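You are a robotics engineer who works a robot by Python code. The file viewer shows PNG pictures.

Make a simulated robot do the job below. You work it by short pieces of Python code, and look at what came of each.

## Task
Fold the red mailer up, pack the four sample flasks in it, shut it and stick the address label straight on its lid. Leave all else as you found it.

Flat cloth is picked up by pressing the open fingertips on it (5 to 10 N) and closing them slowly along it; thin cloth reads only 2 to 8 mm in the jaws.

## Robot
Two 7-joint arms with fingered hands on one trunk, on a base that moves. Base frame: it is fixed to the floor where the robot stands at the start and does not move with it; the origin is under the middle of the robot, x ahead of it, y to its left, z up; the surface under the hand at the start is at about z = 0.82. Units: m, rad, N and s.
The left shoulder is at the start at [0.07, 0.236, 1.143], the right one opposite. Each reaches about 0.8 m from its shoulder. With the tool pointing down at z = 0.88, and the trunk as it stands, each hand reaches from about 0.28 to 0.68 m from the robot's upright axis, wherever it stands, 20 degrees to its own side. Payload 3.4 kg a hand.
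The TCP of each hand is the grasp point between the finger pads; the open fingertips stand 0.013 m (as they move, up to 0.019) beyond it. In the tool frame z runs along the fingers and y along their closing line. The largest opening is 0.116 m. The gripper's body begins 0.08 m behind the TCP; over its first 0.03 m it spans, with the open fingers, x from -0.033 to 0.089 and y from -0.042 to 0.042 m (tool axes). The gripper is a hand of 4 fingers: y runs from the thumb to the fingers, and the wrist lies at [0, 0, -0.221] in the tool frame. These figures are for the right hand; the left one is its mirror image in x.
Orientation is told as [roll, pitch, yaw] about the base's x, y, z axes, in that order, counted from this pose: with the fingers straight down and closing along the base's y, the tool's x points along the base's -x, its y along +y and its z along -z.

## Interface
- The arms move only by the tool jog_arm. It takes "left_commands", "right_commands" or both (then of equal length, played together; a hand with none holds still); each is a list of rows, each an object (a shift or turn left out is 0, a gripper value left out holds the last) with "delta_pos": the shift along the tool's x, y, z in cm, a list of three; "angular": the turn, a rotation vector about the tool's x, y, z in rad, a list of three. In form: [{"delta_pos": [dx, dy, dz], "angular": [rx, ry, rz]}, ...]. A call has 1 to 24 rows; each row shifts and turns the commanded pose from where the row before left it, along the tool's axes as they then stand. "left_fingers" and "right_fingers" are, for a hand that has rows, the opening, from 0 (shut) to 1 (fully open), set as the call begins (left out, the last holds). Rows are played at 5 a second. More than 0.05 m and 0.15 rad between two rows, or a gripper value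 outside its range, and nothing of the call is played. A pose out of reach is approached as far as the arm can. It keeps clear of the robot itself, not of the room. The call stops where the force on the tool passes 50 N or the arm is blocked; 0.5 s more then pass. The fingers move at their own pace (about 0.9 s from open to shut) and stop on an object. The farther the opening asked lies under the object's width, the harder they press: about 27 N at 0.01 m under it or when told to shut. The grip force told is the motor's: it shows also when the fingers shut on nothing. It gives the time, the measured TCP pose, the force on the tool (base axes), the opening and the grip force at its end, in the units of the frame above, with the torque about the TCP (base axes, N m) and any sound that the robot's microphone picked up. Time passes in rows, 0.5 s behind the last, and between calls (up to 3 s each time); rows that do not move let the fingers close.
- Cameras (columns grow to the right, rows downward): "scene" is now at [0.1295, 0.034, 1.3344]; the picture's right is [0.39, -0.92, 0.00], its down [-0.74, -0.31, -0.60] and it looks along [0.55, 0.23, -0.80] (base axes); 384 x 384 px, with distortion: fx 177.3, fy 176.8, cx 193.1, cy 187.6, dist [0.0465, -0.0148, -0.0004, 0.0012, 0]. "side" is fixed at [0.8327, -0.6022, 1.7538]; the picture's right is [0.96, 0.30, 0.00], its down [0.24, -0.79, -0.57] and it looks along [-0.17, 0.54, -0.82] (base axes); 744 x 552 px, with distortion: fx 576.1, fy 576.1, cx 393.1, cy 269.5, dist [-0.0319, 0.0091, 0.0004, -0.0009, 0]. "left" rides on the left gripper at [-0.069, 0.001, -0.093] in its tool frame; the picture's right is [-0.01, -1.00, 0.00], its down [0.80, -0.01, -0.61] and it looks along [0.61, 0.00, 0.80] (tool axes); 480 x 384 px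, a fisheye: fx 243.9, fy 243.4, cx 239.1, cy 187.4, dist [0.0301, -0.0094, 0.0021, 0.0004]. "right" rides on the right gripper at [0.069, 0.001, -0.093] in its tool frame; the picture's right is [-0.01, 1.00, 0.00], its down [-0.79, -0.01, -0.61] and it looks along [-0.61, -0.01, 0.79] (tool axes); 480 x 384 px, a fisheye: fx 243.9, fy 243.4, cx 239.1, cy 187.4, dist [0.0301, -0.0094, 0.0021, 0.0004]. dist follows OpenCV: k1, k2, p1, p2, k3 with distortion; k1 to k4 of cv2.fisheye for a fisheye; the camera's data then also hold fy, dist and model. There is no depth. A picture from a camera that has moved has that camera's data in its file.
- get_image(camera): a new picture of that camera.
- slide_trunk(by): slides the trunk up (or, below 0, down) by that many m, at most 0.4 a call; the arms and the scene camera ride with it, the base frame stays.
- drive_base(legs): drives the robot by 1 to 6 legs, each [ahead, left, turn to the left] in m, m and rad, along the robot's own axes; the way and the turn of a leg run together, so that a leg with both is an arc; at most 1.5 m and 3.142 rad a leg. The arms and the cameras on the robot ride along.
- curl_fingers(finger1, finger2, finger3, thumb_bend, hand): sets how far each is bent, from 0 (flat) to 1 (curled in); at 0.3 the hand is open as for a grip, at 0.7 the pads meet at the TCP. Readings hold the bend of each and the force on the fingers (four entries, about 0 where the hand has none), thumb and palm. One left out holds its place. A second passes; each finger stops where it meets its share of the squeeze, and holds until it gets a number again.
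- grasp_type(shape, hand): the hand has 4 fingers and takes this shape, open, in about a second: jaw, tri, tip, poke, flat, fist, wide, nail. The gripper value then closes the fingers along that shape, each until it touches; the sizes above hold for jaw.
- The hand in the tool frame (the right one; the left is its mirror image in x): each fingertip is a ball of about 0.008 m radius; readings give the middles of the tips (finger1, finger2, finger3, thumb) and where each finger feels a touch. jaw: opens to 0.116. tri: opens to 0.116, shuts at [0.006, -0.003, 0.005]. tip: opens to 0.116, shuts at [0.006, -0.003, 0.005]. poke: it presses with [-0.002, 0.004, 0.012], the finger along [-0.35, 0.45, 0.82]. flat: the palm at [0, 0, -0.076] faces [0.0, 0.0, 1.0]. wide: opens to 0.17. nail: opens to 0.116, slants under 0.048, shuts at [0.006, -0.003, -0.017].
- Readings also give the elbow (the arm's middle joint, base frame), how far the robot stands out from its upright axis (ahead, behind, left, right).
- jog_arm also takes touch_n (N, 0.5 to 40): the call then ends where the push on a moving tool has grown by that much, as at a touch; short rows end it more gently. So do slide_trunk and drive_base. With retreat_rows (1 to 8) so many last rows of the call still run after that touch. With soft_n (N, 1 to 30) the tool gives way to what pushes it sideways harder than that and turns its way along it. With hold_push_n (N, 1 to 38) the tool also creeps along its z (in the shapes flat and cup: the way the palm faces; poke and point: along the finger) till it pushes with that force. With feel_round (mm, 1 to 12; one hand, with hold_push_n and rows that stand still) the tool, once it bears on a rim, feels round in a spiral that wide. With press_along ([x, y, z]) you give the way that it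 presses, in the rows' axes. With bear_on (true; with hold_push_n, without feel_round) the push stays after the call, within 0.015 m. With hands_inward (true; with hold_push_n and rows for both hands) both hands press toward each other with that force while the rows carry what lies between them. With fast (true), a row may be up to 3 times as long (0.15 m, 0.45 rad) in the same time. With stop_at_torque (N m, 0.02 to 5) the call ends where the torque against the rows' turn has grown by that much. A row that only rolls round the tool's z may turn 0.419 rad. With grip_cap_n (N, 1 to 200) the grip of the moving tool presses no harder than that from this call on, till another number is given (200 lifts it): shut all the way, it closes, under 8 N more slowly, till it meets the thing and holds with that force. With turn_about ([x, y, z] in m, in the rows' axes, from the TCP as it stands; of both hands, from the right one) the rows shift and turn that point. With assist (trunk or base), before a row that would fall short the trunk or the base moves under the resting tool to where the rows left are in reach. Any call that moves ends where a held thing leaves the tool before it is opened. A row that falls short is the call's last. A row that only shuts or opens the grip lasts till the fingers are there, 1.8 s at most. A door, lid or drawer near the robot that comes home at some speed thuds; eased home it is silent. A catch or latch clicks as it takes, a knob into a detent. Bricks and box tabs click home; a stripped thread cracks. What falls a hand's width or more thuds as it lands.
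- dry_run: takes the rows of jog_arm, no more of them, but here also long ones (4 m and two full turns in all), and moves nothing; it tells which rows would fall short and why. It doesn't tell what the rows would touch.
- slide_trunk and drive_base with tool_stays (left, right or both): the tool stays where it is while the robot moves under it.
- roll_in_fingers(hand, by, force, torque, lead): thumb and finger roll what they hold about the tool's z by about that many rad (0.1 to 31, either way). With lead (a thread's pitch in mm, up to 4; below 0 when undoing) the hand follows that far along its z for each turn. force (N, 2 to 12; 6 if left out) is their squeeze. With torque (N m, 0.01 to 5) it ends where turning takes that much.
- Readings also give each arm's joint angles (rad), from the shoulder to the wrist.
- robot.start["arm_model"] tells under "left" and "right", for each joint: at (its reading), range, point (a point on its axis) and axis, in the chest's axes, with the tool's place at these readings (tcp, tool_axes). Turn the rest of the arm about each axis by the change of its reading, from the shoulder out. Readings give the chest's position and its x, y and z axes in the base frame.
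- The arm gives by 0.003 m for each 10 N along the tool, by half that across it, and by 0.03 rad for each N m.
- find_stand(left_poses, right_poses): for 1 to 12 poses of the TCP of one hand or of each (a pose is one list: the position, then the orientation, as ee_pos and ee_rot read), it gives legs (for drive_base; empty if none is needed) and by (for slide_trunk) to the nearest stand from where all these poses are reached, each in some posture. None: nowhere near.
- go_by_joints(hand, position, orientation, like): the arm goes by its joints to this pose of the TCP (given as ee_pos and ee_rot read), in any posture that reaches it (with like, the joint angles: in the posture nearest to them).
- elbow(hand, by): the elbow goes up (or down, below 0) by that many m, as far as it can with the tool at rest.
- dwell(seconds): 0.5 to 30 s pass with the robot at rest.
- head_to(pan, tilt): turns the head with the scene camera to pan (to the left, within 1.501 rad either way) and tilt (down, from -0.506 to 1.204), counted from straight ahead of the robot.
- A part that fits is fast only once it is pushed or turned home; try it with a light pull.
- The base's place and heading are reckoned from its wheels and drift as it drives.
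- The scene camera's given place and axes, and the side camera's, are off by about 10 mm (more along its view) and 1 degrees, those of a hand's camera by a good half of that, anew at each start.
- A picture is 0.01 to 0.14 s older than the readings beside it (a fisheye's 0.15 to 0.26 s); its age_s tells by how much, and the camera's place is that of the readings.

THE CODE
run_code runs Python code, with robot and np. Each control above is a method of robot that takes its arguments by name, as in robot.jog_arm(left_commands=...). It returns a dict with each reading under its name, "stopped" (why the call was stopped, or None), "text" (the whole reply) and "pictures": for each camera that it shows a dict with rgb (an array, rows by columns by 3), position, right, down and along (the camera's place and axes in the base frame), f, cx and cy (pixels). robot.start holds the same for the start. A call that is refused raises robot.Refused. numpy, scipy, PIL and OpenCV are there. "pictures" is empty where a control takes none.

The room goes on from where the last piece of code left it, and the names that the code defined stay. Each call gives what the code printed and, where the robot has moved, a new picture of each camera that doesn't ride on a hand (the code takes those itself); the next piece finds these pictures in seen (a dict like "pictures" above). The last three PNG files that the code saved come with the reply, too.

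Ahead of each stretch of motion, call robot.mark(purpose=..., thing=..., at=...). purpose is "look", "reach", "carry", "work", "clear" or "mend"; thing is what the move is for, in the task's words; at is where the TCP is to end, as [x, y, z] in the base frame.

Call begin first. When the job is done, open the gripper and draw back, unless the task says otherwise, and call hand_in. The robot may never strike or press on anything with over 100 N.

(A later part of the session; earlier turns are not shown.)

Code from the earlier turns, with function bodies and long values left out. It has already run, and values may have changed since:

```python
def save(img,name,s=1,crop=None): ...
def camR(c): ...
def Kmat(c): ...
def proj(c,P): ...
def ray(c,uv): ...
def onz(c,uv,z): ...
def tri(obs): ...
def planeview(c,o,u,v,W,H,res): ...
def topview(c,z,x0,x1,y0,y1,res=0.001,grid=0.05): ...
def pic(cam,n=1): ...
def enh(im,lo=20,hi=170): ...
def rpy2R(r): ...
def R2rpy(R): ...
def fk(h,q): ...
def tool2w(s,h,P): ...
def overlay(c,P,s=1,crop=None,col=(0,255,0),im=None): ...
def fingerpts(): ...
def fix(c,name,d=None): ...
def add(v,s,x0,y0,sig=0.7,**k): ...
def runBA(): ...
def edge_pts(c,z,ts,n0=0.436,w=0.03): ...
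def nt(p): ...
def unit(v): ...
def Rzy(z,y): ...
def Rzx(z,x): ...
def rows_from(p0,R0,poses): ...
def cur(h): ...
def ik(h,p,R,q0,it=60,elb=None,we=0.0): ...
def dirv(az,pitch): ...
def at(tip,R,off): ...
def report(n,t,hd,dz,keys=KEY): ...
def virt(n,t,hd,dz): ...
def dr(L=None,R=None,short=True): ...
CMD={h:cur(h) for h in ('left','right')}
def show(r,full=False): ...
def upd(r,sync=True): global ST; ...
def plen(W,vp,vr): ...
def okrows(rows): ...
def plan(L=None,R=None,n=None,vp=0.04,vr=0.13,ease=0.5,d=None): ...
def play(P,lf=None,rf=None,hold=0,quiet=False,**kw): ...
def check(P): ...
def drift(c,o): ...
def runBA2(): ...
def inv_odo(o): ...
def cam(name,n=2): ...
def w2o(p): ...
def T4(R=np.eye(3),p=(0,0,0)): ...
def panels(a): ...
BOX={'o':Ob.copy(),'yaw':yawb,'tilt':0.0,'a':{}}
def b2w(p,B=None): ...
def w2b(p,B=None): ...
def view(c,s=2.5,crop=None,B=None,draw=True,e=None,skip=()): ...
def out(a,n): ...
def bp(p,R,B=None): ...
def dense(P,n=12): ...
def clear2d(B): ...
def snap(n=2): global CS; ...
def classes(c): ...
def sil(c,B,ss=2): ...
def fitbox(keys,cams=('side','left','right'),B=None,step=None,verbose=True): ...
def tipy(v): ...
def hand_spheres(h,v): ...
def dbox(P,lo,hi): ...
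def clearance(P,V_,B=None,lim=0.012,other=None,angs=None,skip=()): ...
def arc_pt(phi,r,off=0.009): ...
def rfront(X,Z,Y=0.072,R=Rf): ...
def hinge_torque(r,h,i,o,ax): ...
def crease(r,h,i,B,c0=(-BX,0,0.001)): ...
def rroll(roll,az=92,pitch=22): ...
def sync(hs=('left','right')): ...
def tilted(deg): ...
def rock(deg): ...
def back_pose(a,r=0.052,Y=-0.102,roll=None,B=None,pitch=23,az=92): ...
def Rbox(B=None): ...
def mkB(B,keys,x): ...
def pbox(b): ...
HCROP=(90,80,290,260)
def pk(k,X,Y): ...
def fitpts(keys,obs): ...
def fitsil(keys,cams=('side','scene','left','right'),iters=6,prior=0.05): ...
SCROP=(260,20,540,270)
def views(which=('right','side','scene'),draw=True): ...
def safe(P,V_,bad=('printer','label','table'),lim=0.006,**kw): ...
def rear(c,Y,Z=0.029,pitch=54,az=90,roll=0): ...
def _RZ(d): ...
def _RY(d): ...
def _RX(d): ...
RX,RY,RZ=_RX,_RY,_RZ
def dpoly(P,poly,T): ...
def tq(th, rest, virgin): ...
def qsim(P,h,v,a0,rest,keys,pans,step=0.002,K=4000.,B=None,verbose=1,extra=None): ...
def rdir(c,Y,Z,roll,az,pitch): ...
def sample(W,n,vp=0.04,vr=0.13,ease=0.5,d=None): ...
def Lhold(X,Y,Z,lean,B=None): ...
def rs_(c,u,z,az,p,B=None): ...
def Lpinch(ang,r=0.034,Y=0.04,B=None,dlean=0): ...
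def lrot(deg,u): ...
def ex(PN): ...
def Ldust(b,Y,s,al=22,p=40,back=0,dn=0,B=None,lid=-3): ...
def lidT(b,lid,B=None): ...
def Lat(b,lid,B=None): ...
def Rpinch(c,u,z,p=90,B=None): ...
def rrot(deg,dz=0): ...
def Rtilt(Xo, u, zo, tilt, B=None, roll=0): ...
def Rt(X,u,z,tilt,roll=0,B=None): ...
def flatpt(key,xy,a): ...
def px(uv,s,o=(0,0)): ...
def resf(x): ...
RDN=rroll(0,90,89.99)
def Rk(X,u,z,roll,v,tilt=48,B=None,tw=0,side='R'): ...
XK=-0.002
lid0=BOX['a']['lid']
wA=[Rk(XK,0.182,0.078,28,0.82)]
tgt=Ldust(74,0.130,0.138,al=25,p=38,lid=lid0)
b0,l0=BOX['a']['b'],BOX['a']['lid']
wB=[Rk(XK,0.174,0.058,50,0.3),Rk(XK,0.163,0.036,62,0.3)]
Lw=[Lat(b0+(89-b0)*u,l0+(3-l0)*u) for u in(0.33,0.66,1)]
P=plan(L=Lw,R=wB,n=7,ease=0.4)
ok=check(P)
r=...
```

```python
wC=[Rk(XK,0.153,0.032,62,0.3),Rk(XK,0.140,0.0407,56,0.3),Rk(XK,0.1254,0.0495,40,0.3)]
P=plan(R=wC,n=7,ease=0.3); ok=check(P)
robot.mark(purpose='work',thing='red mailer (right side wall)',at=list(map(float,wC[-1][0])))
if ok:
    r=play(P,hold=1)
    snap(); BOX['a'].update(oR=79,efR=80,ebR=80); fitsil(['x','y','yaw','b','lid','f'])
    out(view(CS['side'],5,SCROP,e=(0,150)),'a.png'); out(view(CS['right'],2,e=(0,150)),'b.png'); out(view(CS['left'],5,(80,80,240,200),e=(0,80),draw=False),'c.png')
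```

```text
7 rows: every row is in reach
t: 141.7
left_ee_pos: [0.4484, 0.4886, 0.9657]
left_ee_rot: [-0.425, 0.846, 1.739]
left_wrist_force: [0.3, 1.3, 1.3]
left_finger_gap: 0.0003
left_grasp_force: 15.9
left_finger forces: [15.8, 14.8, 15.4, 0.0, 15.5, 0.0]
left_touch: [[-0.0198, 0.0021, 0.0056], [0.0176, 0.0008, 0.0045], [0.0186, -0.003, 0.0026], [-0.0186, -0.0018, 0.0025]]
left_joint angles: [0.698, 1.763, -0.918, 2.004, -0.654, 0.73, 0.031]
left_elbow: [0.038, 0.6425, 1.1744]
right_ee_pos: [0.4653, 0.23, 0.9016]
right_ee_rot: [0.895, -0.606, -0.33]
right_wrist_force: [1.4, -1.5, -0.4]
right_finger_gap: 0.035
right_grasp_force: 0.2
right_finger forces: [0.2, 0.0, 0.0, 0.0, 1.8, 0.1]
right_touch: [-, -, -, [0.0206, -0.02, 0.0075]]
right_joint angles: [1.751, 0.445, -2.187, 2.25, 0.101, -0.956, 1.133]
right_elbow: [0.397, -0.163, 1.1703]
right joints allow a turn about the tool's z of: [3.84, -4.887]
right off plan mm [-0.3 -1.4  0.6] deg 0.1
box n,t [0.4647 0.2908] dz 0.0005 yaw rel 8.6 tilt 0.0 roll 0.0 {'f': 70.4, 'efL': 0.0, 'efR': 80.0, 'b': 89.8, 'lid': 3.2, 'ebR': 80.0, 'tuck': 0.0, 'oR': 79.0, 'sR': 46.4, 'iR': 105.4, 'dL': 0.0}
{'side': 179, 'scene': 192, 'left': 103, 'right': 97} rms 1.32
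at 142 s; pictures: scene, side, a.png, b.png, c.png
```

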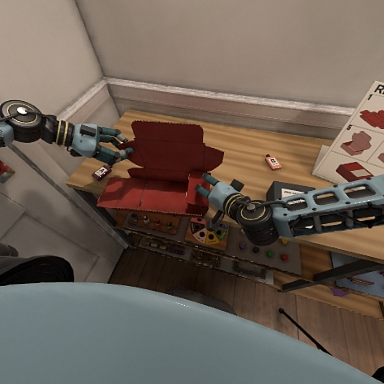

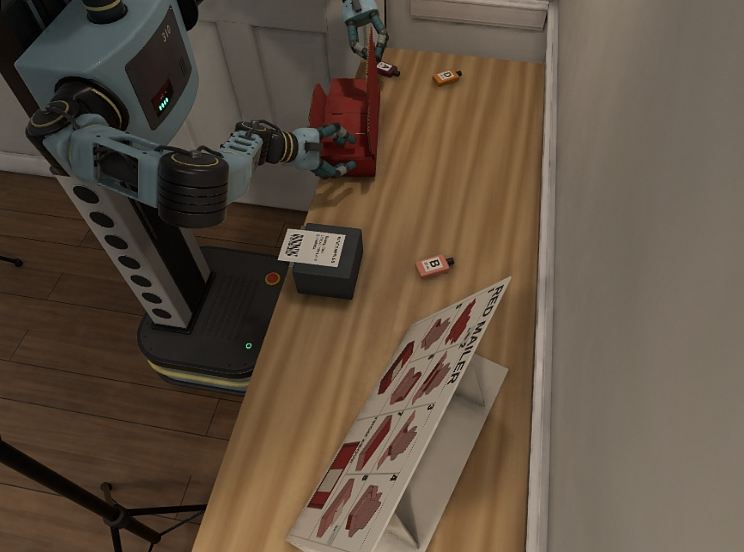

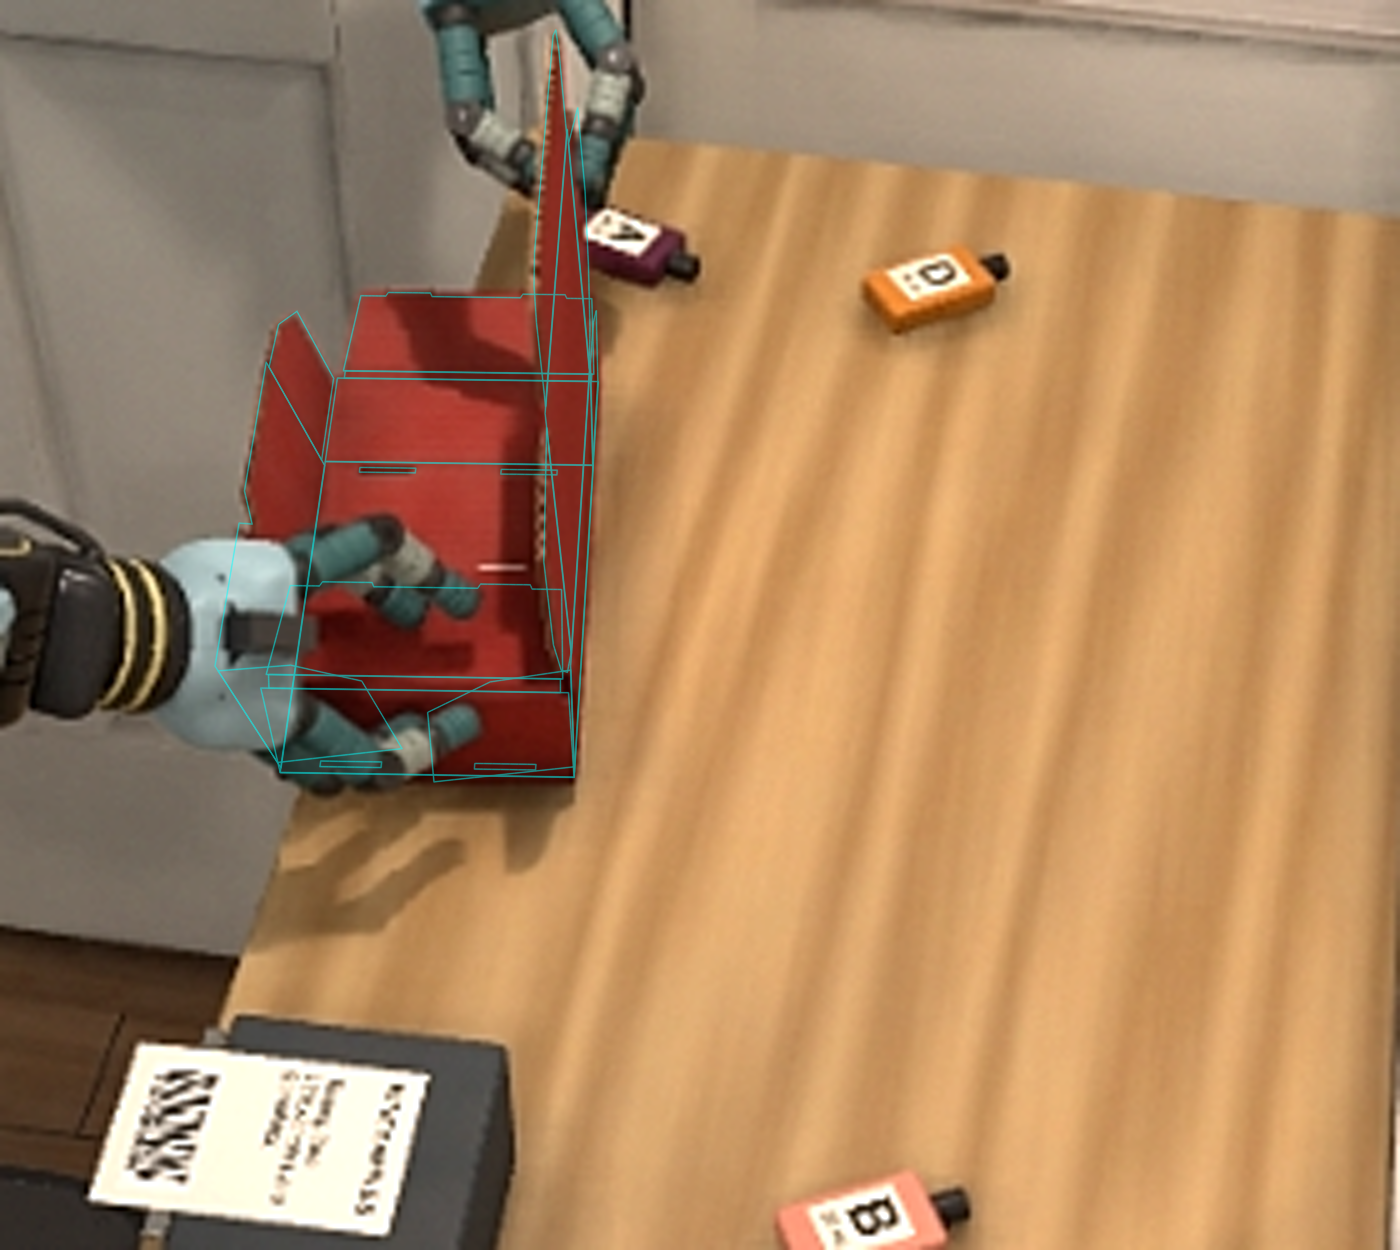

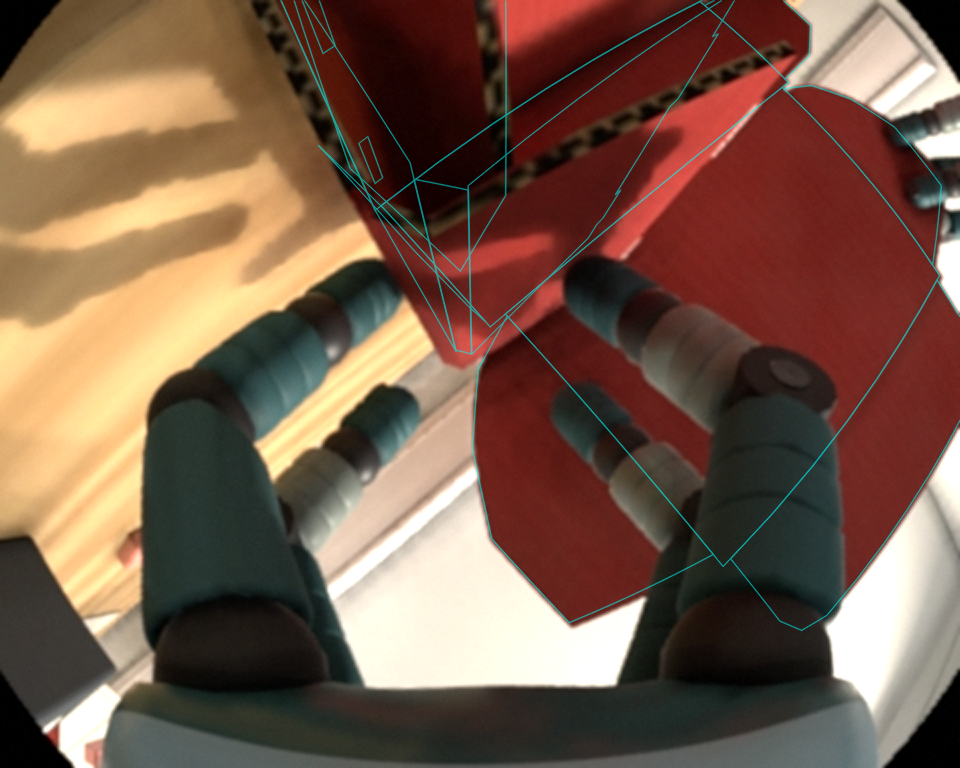

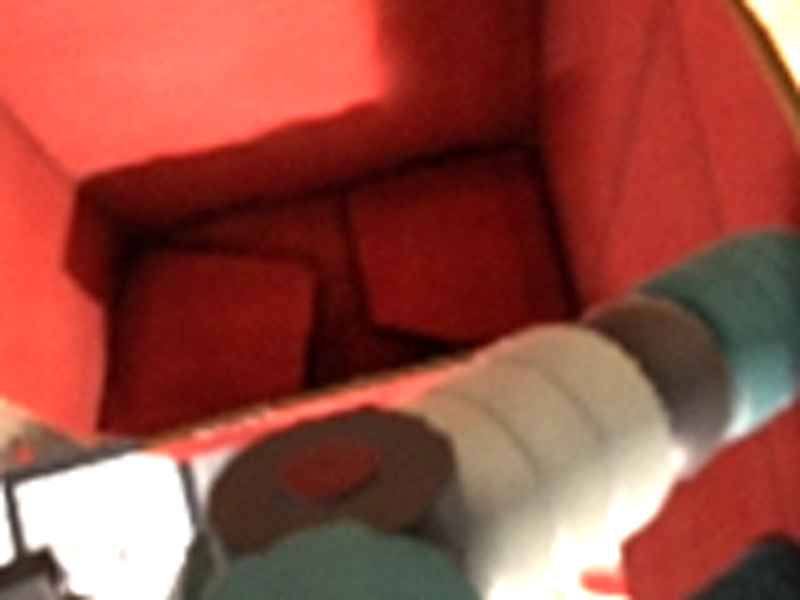

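```python
wD=[Rk(XK,0.1165,0.055,33,0.14),Rk(XK,0.1158,0.051,15,0.14),Rk(XK,0.1158,0.048,0,0.14)]
P=plan(R=wD,n=9,ease=0.2); ok=check(P)
robot.mark(purpose='work',thing='red mailer (right inner wall)',at=list(map(float,wD[-1][0])))
def rep(r,h='right'):
    tips=w2b(tool2w(r,h,np.array(r[h+'_fingertips']))); F=np.array(r.get(h+'_mean force',r[h+'_wrist_force']))@Rbox()
    print(h,'tips',(tips*1000).round(1).tolist(),'F',F.round(1),r[h+'_bend'])
if ok:
    r=play(P,rf=0.14,hold=1,touch_n=16); rep(r)
    snap(); BOX['a'].update(oR=89,efR=88,ebR=88,sR=70,iR=155,f=78); fitsil(['x','y','yaw','b','lid','f'])
    out(view(CS['side'],5,SCROP,e=(0,150)),'a.png'); out(view(CS['right'],2,e=(0,150),draw=False),'b.png'); out(view(CS['left'],5,(80,80,240,200),e=(0,80),draw=False),'c.png')
```

```text
9 rows: every row is in reach
STOPPED: stopped in row 6 (right hand): the force on the tool changed by as much as was asked; the commanded pose now lies on the row's line, as far along as the tool got
t: 143.5
left_ee_pos: [0.4475, 0.4877, 0.966]
left_ee_rot: [-0.425, 0.846, 1.739]
left_wrist_force: [0.4, -1.0, -1.1]
left_finger_gap: 0.0003
left_grasp_force: 15.8
left_finger forces: [15.8, 14.5, 15.3, 0.1, 15.2, 0.0]
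left_touch: [[-0.0195, 0.0037, 0.006], [0.0178, 0.001, 0.0052], [0.0185, -0.0035, 0.0027], [-0.0189, -0.0005, 0.003]]
left_joint angles: [0.696, 1.759, -0.918, 2.004, -0.658, 0.73, 0.035]
left_elbow: [0.037, 0.6407, 1.1743]
right_ee_pos: [0.4617, 0.2446, 0.9026]
right_ee_rot: [0.567, -0.758, -0.141]
right_wrist_force: [-0.1, -0.5, 8.2]
right_finger_gap: 0.0241
right_grasp_force: 10.4
right_finger forces: [9.3, 0.0, 0.0, 0.1, 6.4, 0.0]
right_touch: [[0.0224, 0.0261, 0.0137], -, -, [0.021, -0.0145, 0.0052]]
right_joint angles: [1.871, 0.201, -2.145, 2.178, 0.482, -1.119, 0.925]
right_elbow: [0.3993, -0.0955, 1.2105]
right joints allow a turn about the tool's z of: [3.84, -1.571]
stopped in row 6 (right hand): the force on the tool changed by as much as was asked; the commanded pose now lies on the row's line, as far along as the tool got
right off plan mm [ 2.  -5.8 15.3] deg 23.0
right tips [[-1.6, -76.3, 74.5], [21.8, -106.3, 95.4], [20.4, -118.8, 90.4], [-1.8, -117.7, 59.3]] F [-0.2 -0.5  8.2] [0.59, 0.72, 0.71, 0.61]
box n,t [0.4648 0.2907] dz 0.0005 yaw rel 8.5 tilt 0.0 roll 0.0 {'f': 71.5, 'efL': 0.0, 'efR': 88.0, 'b': 90.8, 'lid': 2.2, 'ebR': 88.0, 'tuck': 0.0, 'oR': 89.0, 'sR': 70.0, 'iR': 155.0, 'dL': 0.0}
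{'side': 172, 'scene': 196, 'left': 135, 'right': 128} rms 1.32
at 143 s; pictures: scene, side, a.png, b.png, c.png
```

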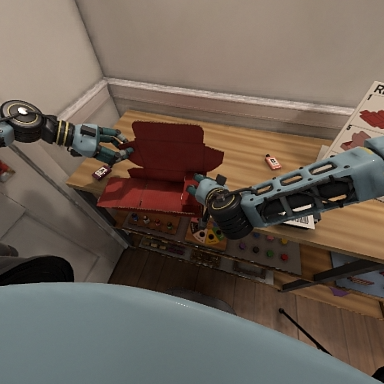

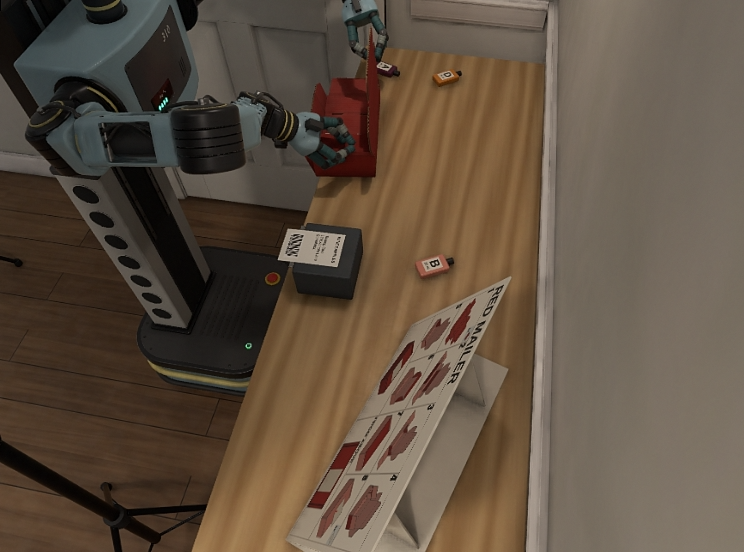

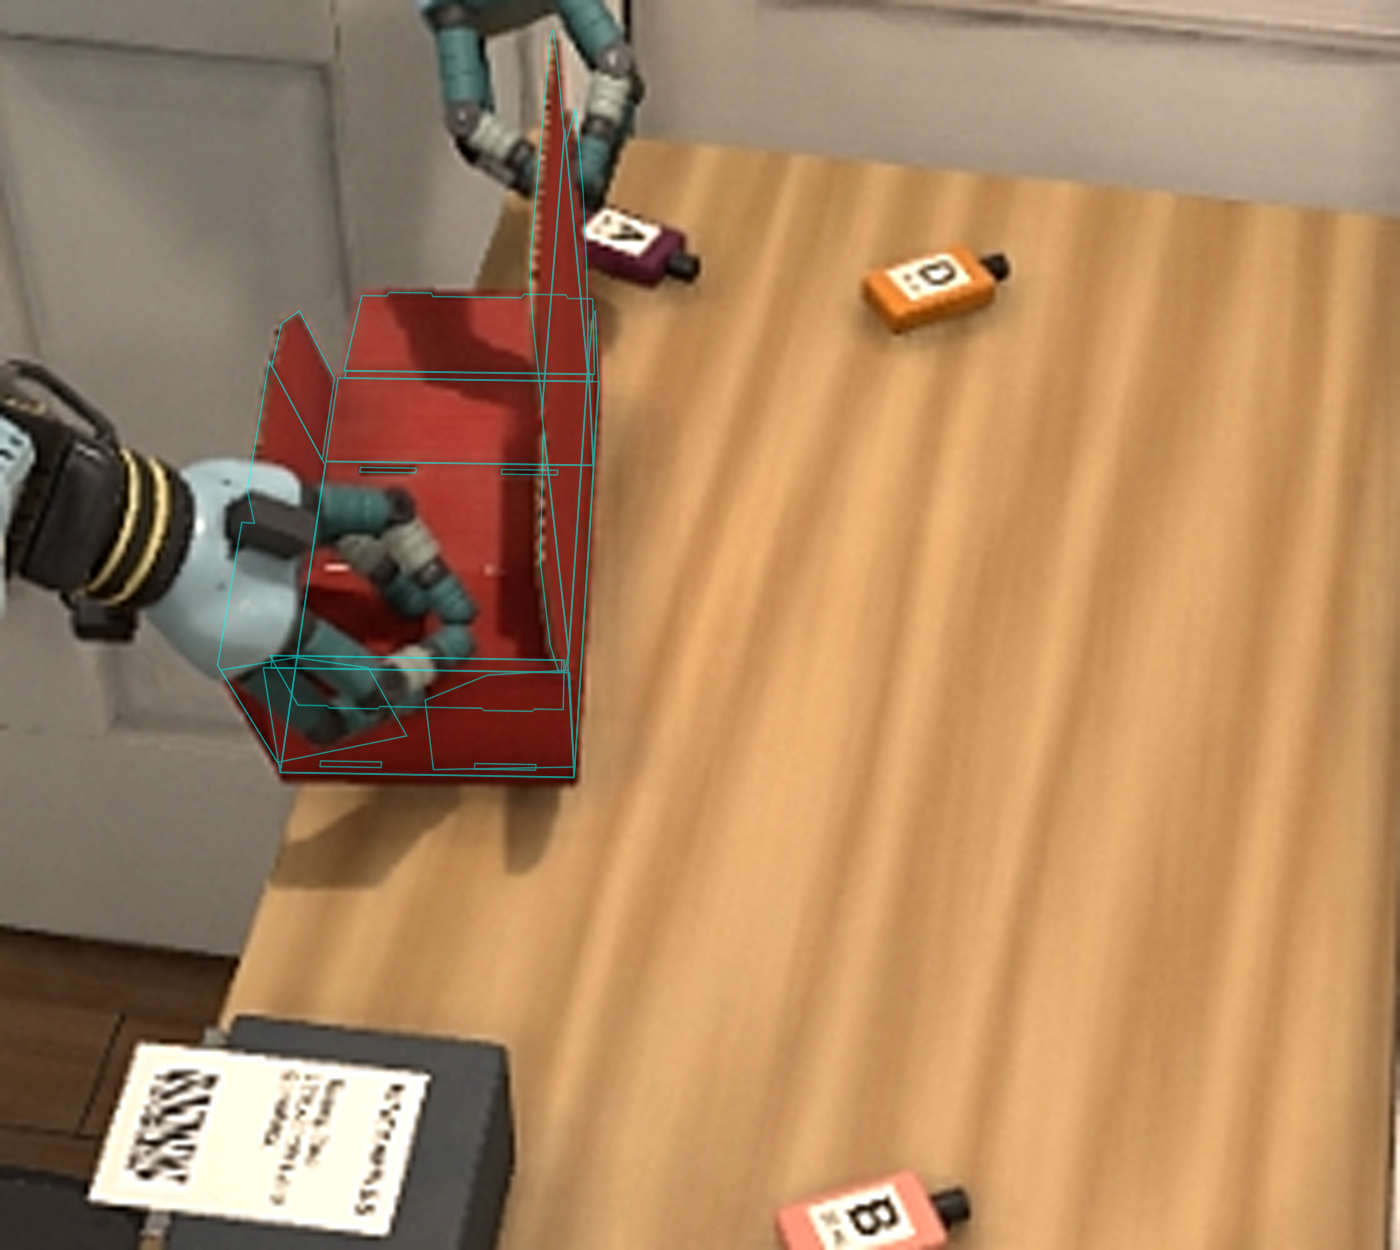

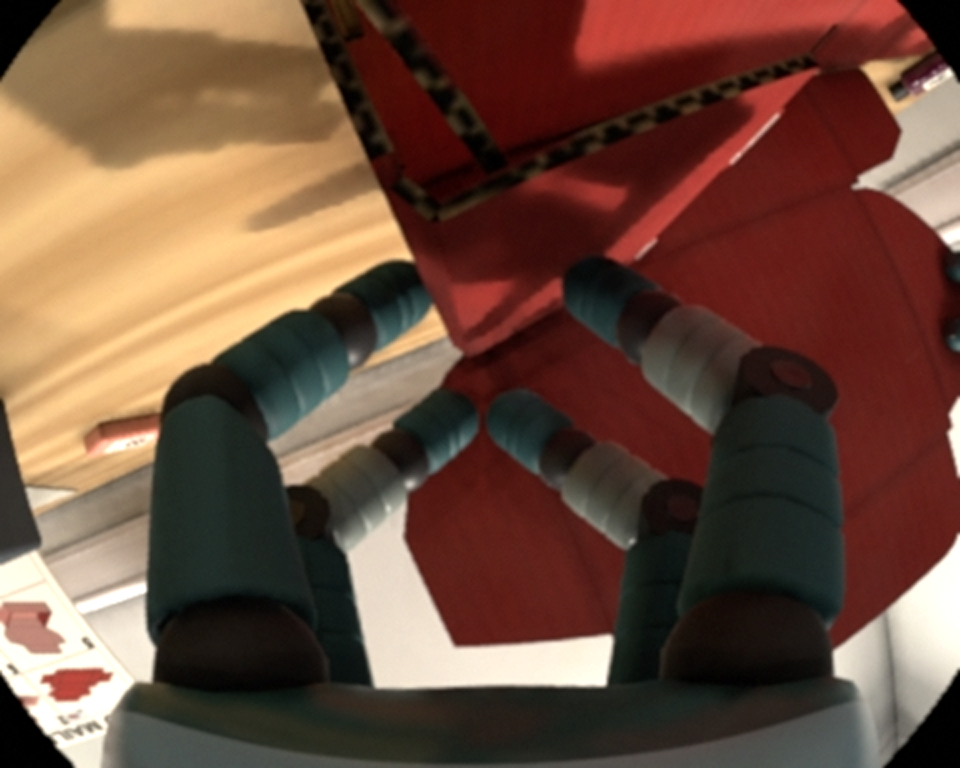

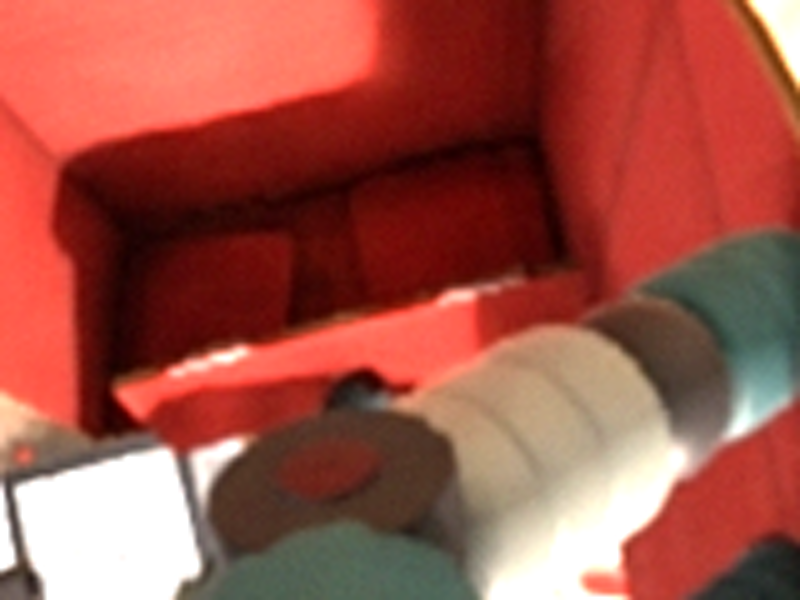

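```python
def Rc(X,u,z,roll,tilt,psi,v=0.3,B=None,side='R'):
    R=RZ(psi)@RX(roll)@RY(-tilt)@RDN; p,R=at([X,-u,z],R,[-0.019,-tipy(v),0.005])
    if side=='L':
        M=np.diag([1,-1,1.]); p=M@p; R=M@R@np.diag([-1,1,1.])
    return bp(p,R,B)
def tipsof(pose,v,h='right',B=None):
    m=1 if h=='right' else -1; t=tipy(v); T=np.array([[m*.019,t,.005],[-m*.019,t,.005],[-m*.019,-t,.005],[m*.019,-t,.005]])
    return (w2b(pose[0]+T@pose[1].T,B)*1000).round().astype(int).tolist()
wOut=[Rk(XK,0.1254,0.054,42,0.3),Rk(XK,0.141,0.044,56,0.3),Rk(XK,0.160,0.035,62,0.3),Rk(XK-0.02,0.172,0.033,62,0.3,tilt=44)]
wIn0=[Rc(-0.050,0.169,0.040,60,35,8)]
wIn=[Rc(-0.050,0.153,0.035,60,35,12),Rc(-0.049,0.1416,0.0435,54,40,24),Rc(-0.047,0.127,0.052,41,45,35),Rc(-0.047,0.1177,0.055,31,45,35)]
for w in wOut+wIn0+wIn: print(tipsof(w,0.3))
BOX['a'].update(oR=47,sR=46,iR=105,efR=65,ebR=70,f=71)
sv=CMD['right']
P=plan(R=wOut+wIn0+wIn,vp=0.015,vr=0.12); check(P)
CMD['right']=wOut[2]; P1=plan(R=wOut[3:]+wIn0,vp=0.01); safe(P1,{'left':0,'right':0.3},show=0.012)
CMD['right']=wIn0[0]; P2=plan(R=wIn,vp=0.006,vr=0.06); CMD['right']=sv
log,rest=qsim(P2['right'],'right',0.3,dict(BOX['a'],jR=59),dict(oR=47,sR=46,jR=59),['oR','sR','jR'],['oR','sR','iR'],verbose=2)
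safe(P2,{'left':0,'right':0.3},angs=[dict(l,iR=l['iR']-(12 if l['oR']>70 else 0),efR=max(65,l['oR'])) for l in log],skip=('oR',),show=0.012)
```

```text
[[-2, -88, 88], [23, -107, 109], [23, -144, 75], [-2, -125, 54]]
[[-2, -113, 86], [23, -136, 102], [23, -164, 60], [-2, -141, 44]]
[[-2, -136, 80], [23, -161, 93], [23, -185, 48], [-2, -160, 35]]
[[-22, -148, 78], [5, -171, 90], [5, -195, 45], [-22, -172, 33]]
[[-87, -129, 73], [-54, -144, 84], [-50, -169, 40], [-83, -155, 29]]
[[-90, -116, 68], [-55, -128, 79], [-50, -153, 35], [-84, -141, 24]]
[[-96, -108, 70], [-61, -114, 85], [-49, -142, 43], [-84, -135, 29]]
[[-101, -97, 65], [-69, -96, 85], [-47, -127, 52], [-79, -128, 32]]
[[-102, -86, 58], [-72, -82, 81], [-47, -118, 55], [-77, -122, 32]]
19 rows: every row is in reach
{'r oR:f-ctip': (0.0109, 0), 'r sR:f-ctip': (0.0109, 0), 'r iR:f+ctip': (0.0042, 5), 'hands': (0.2541, 0, 'f+otip', 'f+ctip'), 'r iR:f+cmid': (0.0116, 5), 'r oR:f-otip': (0.0111, 8), 'r sR:f-otip': (0.0111, 8)}
0 {'oR': 47, 'sR': 46, 'jR': 59} {}
2 {'oR': 47, 'sR': 46, 'jR': 59} {}
4 {'oR': 55, 'sR': 46, 'jR': 59} {'oR:f-otip': 0.3}
6 {'oR': 66, 'sR': 46, 'jR': 59} {'oR:f-otip': 0.7}
8 {'oR': 75, 'sR': 46, 'jR': 59} {'oR:f-otip': 1.1}
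10 {'oR': 82, 'sR': 46, 'jR': 59} {'oR:f-otip': 1.3}
12 {'oR': 87, 'sR': 46, 'jR': 59} {'oR:f-otip': 1.5}
rest {'oR': 47, 'sR': 46, 'jR': 59}
{'r sR:f-otip': (0.004, 3), 'r iR:f+otip': (0.0024, 3), 'hands': (0.2215, 12, 'f+omid', 'f+otip'), 'r f:f+ctip': (0.003, 4), 'r efR:f+ctip': (0.0049, 3), 'r efR:f+otip': (0.0042, 3), 'r iR:f-otip': (0.0098, 3), 'r sR:f-omid': (0.0074, 3), 'r iR:f+omid': (0.0102, 3), 'r f:f+cmid': (0.0107, 12), 'r efR:f-otip': (0.0035, 12), 'r f:f-ctip': (0.0092, 12), 'r efR:f-ctip': (0.0092, 12), 'r efR:f-omid': (0.0118, 12)}
at 143 s; pictures: scene, side
```

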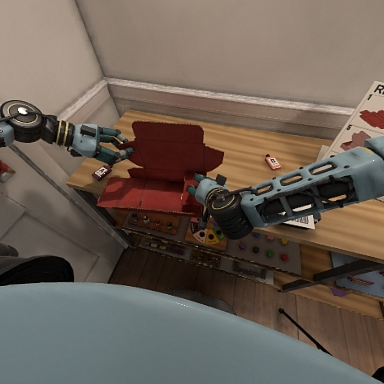

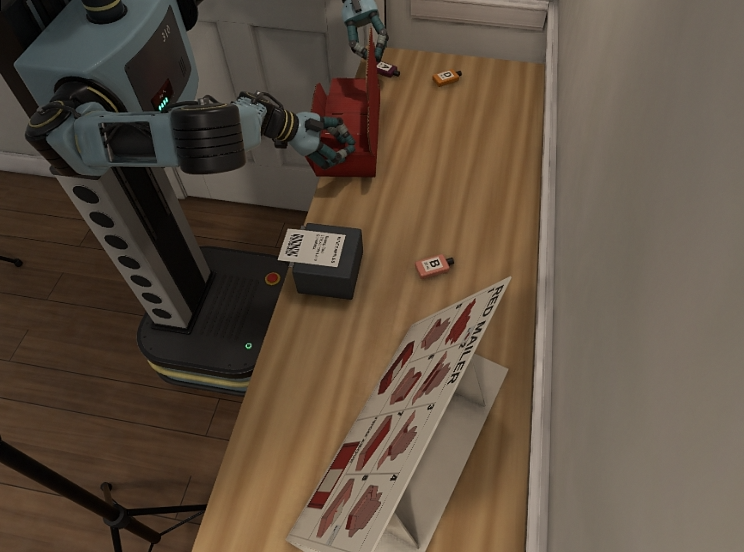

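```python
robot.mark(purpose='mend',thing='red mailer (right side wall jammed on the front ear)',at=list(map(float,wIn0[-1][0])))
P=plan(R=wOut+wIn0,n=13,ease=0.3)
r=play(P,rf=0.3); rep(r)
snap(); fitsil(['x','y','yaw','b','lid','f'])
out(view(CS['side'],5,SCROP,e=(0,150)),'a.png'); out(view(CS['right'],2,e=(0,150)),'b.png'); out(view(CS['scene'],6,HCROP,e=(0,200)),'c.png')
```

```text
t: 147.0
left_ee_pos: [0.4478, 0.4875, 0.9663]
left_ee_rot: [-0.423, 0.846, 1.739]
left_wrist_force: [0.5, 0.1, 1.0]
left_finger_gap: 0.0003
left_grasp_force: 16.2
left_finger forces: [15.8, 14.7, 15.7, 0.1, 15.1, 0.1]
left_touch: [[-0.0185, 0.0031, 0.0059], [0.0185, 0.0017, 0.0048], [0.0187, -0.0018, 0.004], [-0.0186, -0.0007, 0.003]]
left_joint angles: [0.696, 1.759, -0.92, 2.002, -0.656, 0.73, 0.03]
left_elbow: [0.0354, 0.6409, 1.1769]
right_ee_pos: [0.3995, 0.1763, 0.8811]
right_ee_rot: [1.122, -0.299, -0.137]
right_wrist_force: [-0.4, -0.4, 0.0]
right_finger_gap: 0.0351
right_grasp_force: 0.1
right_finger forces: [0.0, 0.0, 0.0, 0.1, 0.0, 0.0]
right_joint angles: [1.559, 0.944, -2.244, 2.334, -0.576, -0.316, 1.447]
right_elbow: [0.3359, -0.2838, 1.1255]
right joints allow a turn about the tool's z of: [4.363, -4.887]
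right off plan mm [ 0.6 -1.8  0.7] deg 0.6
right tips [[-87.5, -132.6, 73.3], [-54.4, -145.5, 85.5], [-49.2, -170.6, 41.5], [-83.2, -156.5, 29.9]] F [-0.5 -0.3  0. ] [0.58, 0.58, 0.58, 0.58]
box n,t [0.4664 0.2903] dz 0.0005 yaw rel 8.5 tilt 0.0 roll 0.0 {'f': 72.6, 'efL': 0.0, 'efR': 65.0, 'b': 91.1, 'lid': 2.0, 'ebR': 70.0, 'tuck': 0.0, 'oR': 47.0, 'sR': 46.0, 'iR': 105.0, 'dL': 0.0}
{'side': 215, 'scene': 222, 'left': 128, 'right': 151} rms 1.27
at 147 s; pictures: scene, side, a.png, b.png, c.png
```

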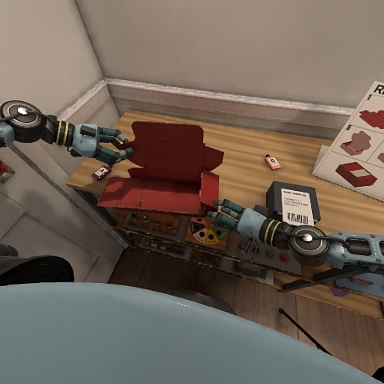

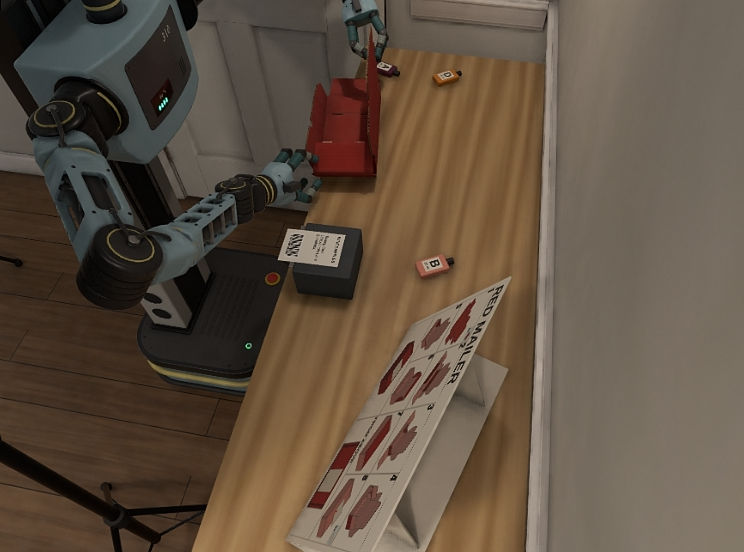

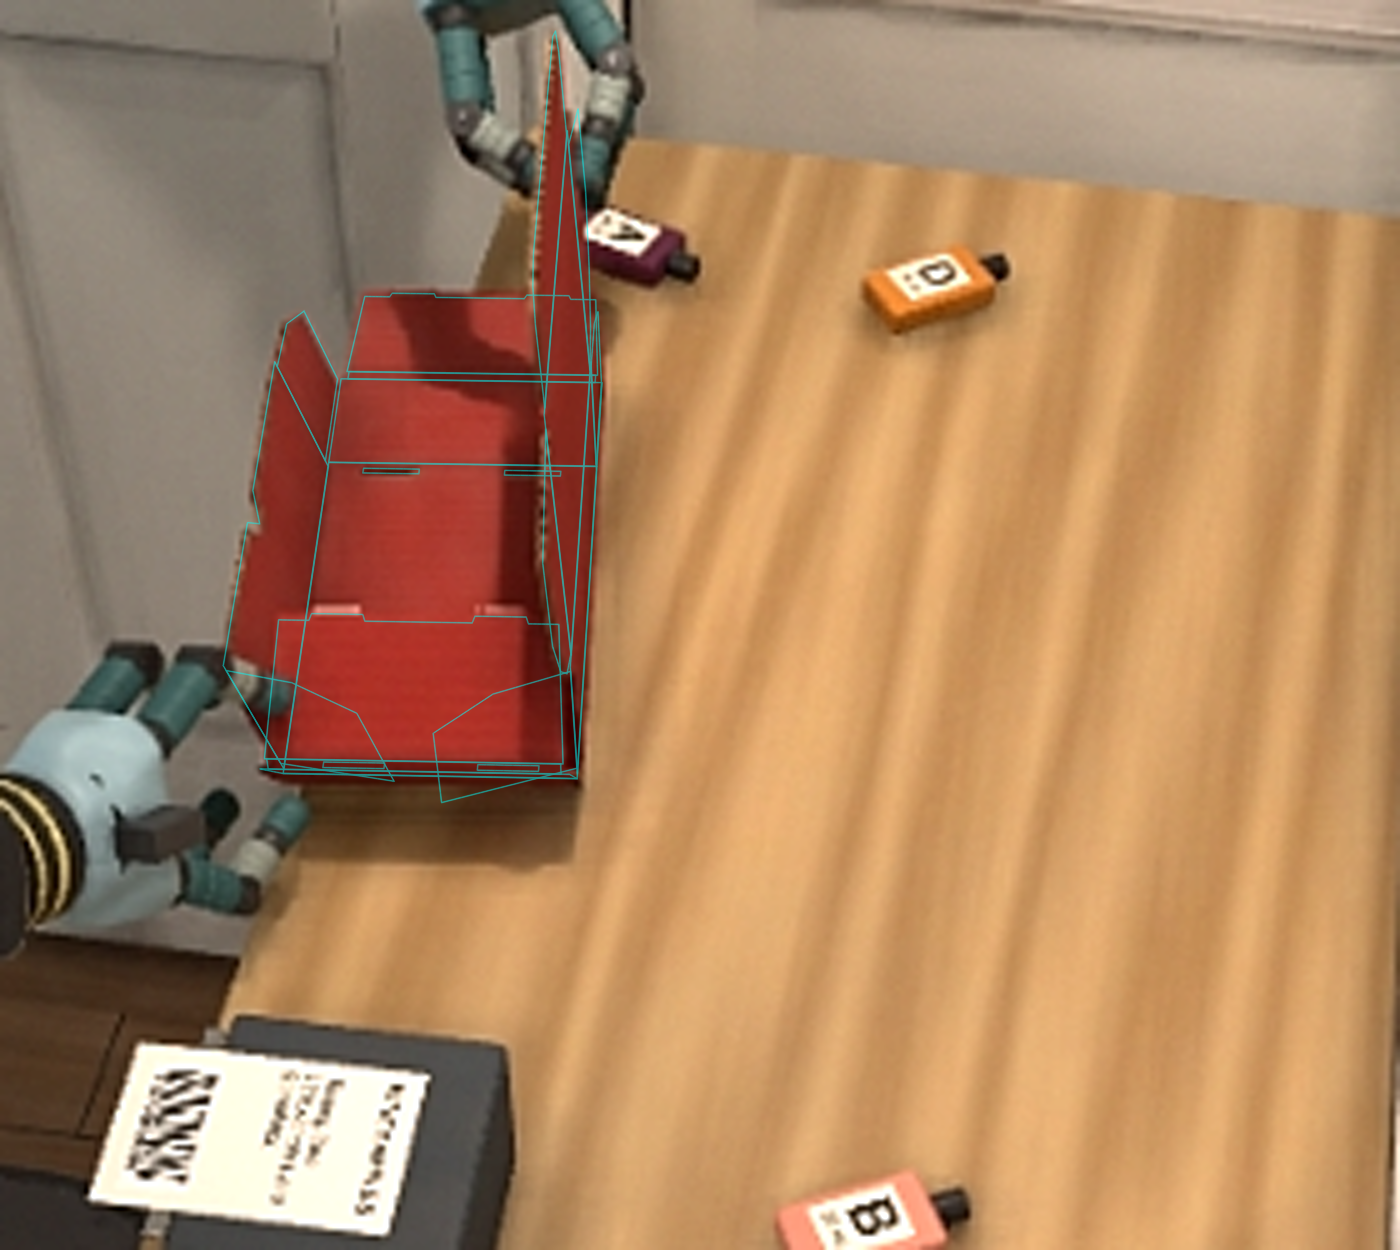

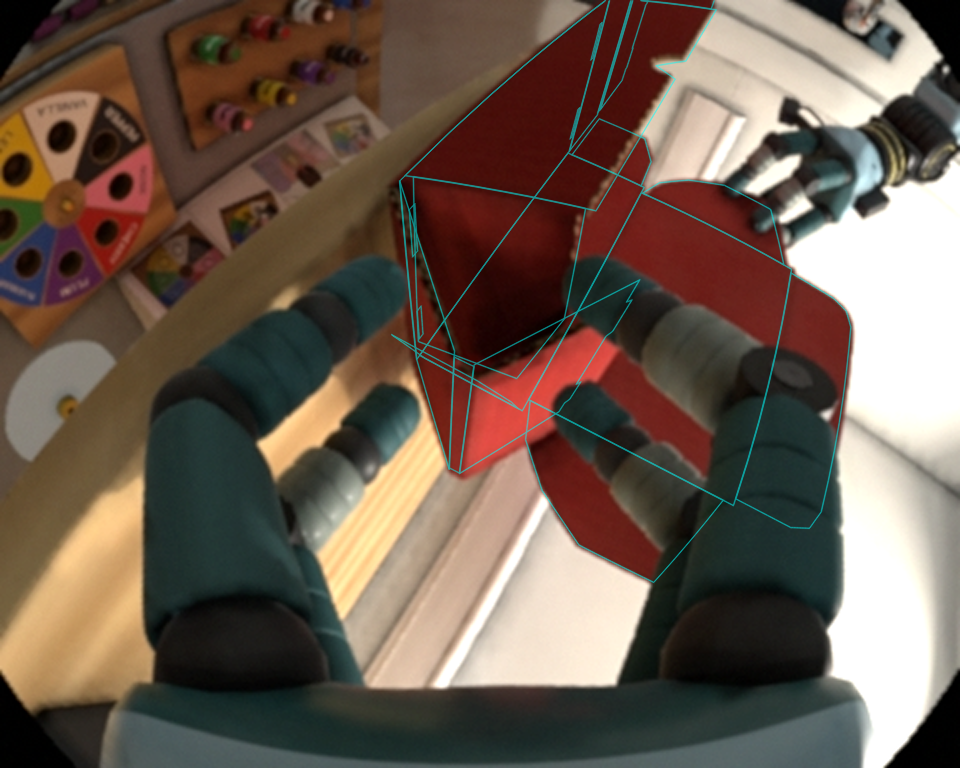

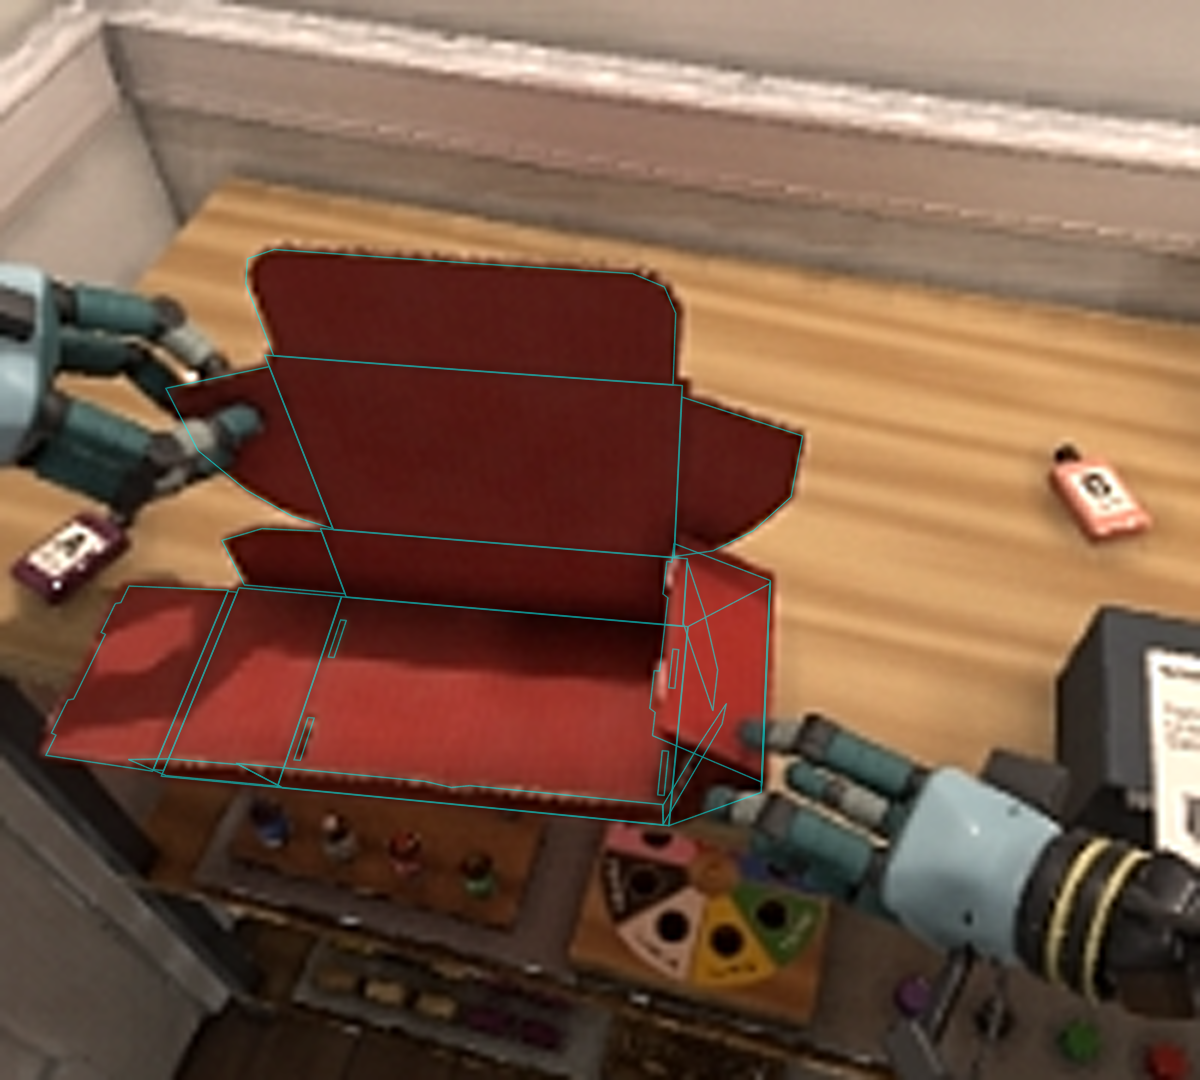

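```python
BOX['a'].update(iR=99,sR=40)
wIn=[Rc(-0.050,0.1545,0.037,63,35,12),Rc(-0.049,0.1425,0.045,56,40,24),Rc(-0.047,0.127,0.0535,42,45,35),Rc(-0.047,0.1177,0.056,32,45,35)]
P=plan(R=wIn,n=9,ease=0.3); ok=check(P) and safe(P,{'left':0,'right':0.3},skip=('oR','sR','iR'),show=0.012)
robot.mark(purpose='work',thing='red mailer (right side wall)',at=list(map(float,wIn[-1][0])))
if ok:
    r=play(P,hold=1); rep(r)
    snap(); BOX['a'].update(oR=87,efR=88,ebR=88,sR=20,iR=98); fitsil(['x','y','yaw','b','lid','f']); rep(r)
    out(view(CS['side'],5,SCROP,e=(0,150)),'a.png'); out(view(CS['right'],2,e=(0,150)),'b.png'); out(view(CS['left'],5,(80,80,240,200),e=(0,80),draw=False),'c.png')
```

```text
9 rows: every row is in reach
{'r f:f+ctip': (0.0062, 3), 'r efR:f+ctip': (0.0086, 4), 'hands': (0.2212, 8, 'f+omid', 'f+otip'), 'r efR:f+otip': (0.0088, 1), 'r efR:f-otip': (-0.0075, 7), 'r efR:f-omid': (-0.0034, 8), 'r f:f-ctip': (0.0089, 8), 'r efR:f-ctip': (0.0076, 8)}
t: 149.4
left_ee_pos: [0.4499, 0.4881, 0.9653]
left_ee_rot: [-0.428, 0.848, 1.739]
left_wrist_force: [0.1, 4.3, 1.1]
left_finger_gap: 0.0003
left_grasp_force: 16.5
left_finger forces: [14.3, 14.8, 16.2, 0.1, 15.0, 0.0]
left_touch: [[-0.0193, 0.0026, 0.0045], [0.0188, 0.0019, 0.0054], [0.0189, -0.0019, 0.0052], [-0.0191, -0.0001, 0.003]]
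left_joint angles: [0.696, 1.761, -0.923, 2.002, -0.651, 0.724, 0.024]
left_elbow: [0.0373, 0.6409, 1.1755]
right_ee_pos: [0.3828, 0.2198, 0.8817]
right_ee_rot: [0.709, -0.642, 0.403]
right_wrist_force: [-0.8, -3.9, -1.4]
right_finger_gap: 0.0356
right_grasp_force: 0.1
right_finger forces: [0.0, 0.0, 3.6, 0.0, 0.1, 0.0]
right_touch: [-, -, [-0.0199, -0.0227, 0.0075], -]
right_joint angles: [2.063, 0.361, -2.508, 2.314, -0.386, -0.443, 1.347]
right_elbow: [0.384, -0.1465, 1.247]
right joints allow a turn about the tool's z of: [4.538, -4.538]
right off plan mm [ 0.3 -2.6 -1.2] deg 0.7
right tips [[-102.5, -90.3, 59.0], [-73.3, -84.8, 82.0], [-46.4, -120.9, 54.0], [-77.7, -124.1, 32.2]] F [-1.8 -3.5 -1.4] [0.58, 0.58, 0.57, 0.58]
box n,t [0.4696 0.2945] dz 0.0005 yaw rel 6.9 tilt 0.0 roll 0.0 {'f': 68.4, 'efL': 0.0, 'efR': 88.0, 'b': 92.8, 'lid': 2.9, 'ebR': 88.0, 'tuck': 0.0, 'oR': 87.0, 'sR': 20.0, 'iR': 98.0, 'dL': 0.0}
{'side': 157, 'scene': 190, 'left': 101, 'right': 125} rms 1.41
right tips [[-103.8, -96.9, 59.0], [-74.7, -90.5, 82.0], [-46.9, -125.9, 54.0], [-78.1, -129.9, 32.2]] F [-1.7 -3.6 -1.4] [0.58, 0.58, 0.57, 0.58]
at 149 s; pictures: scene, side, a.png, b.png, c.png
```

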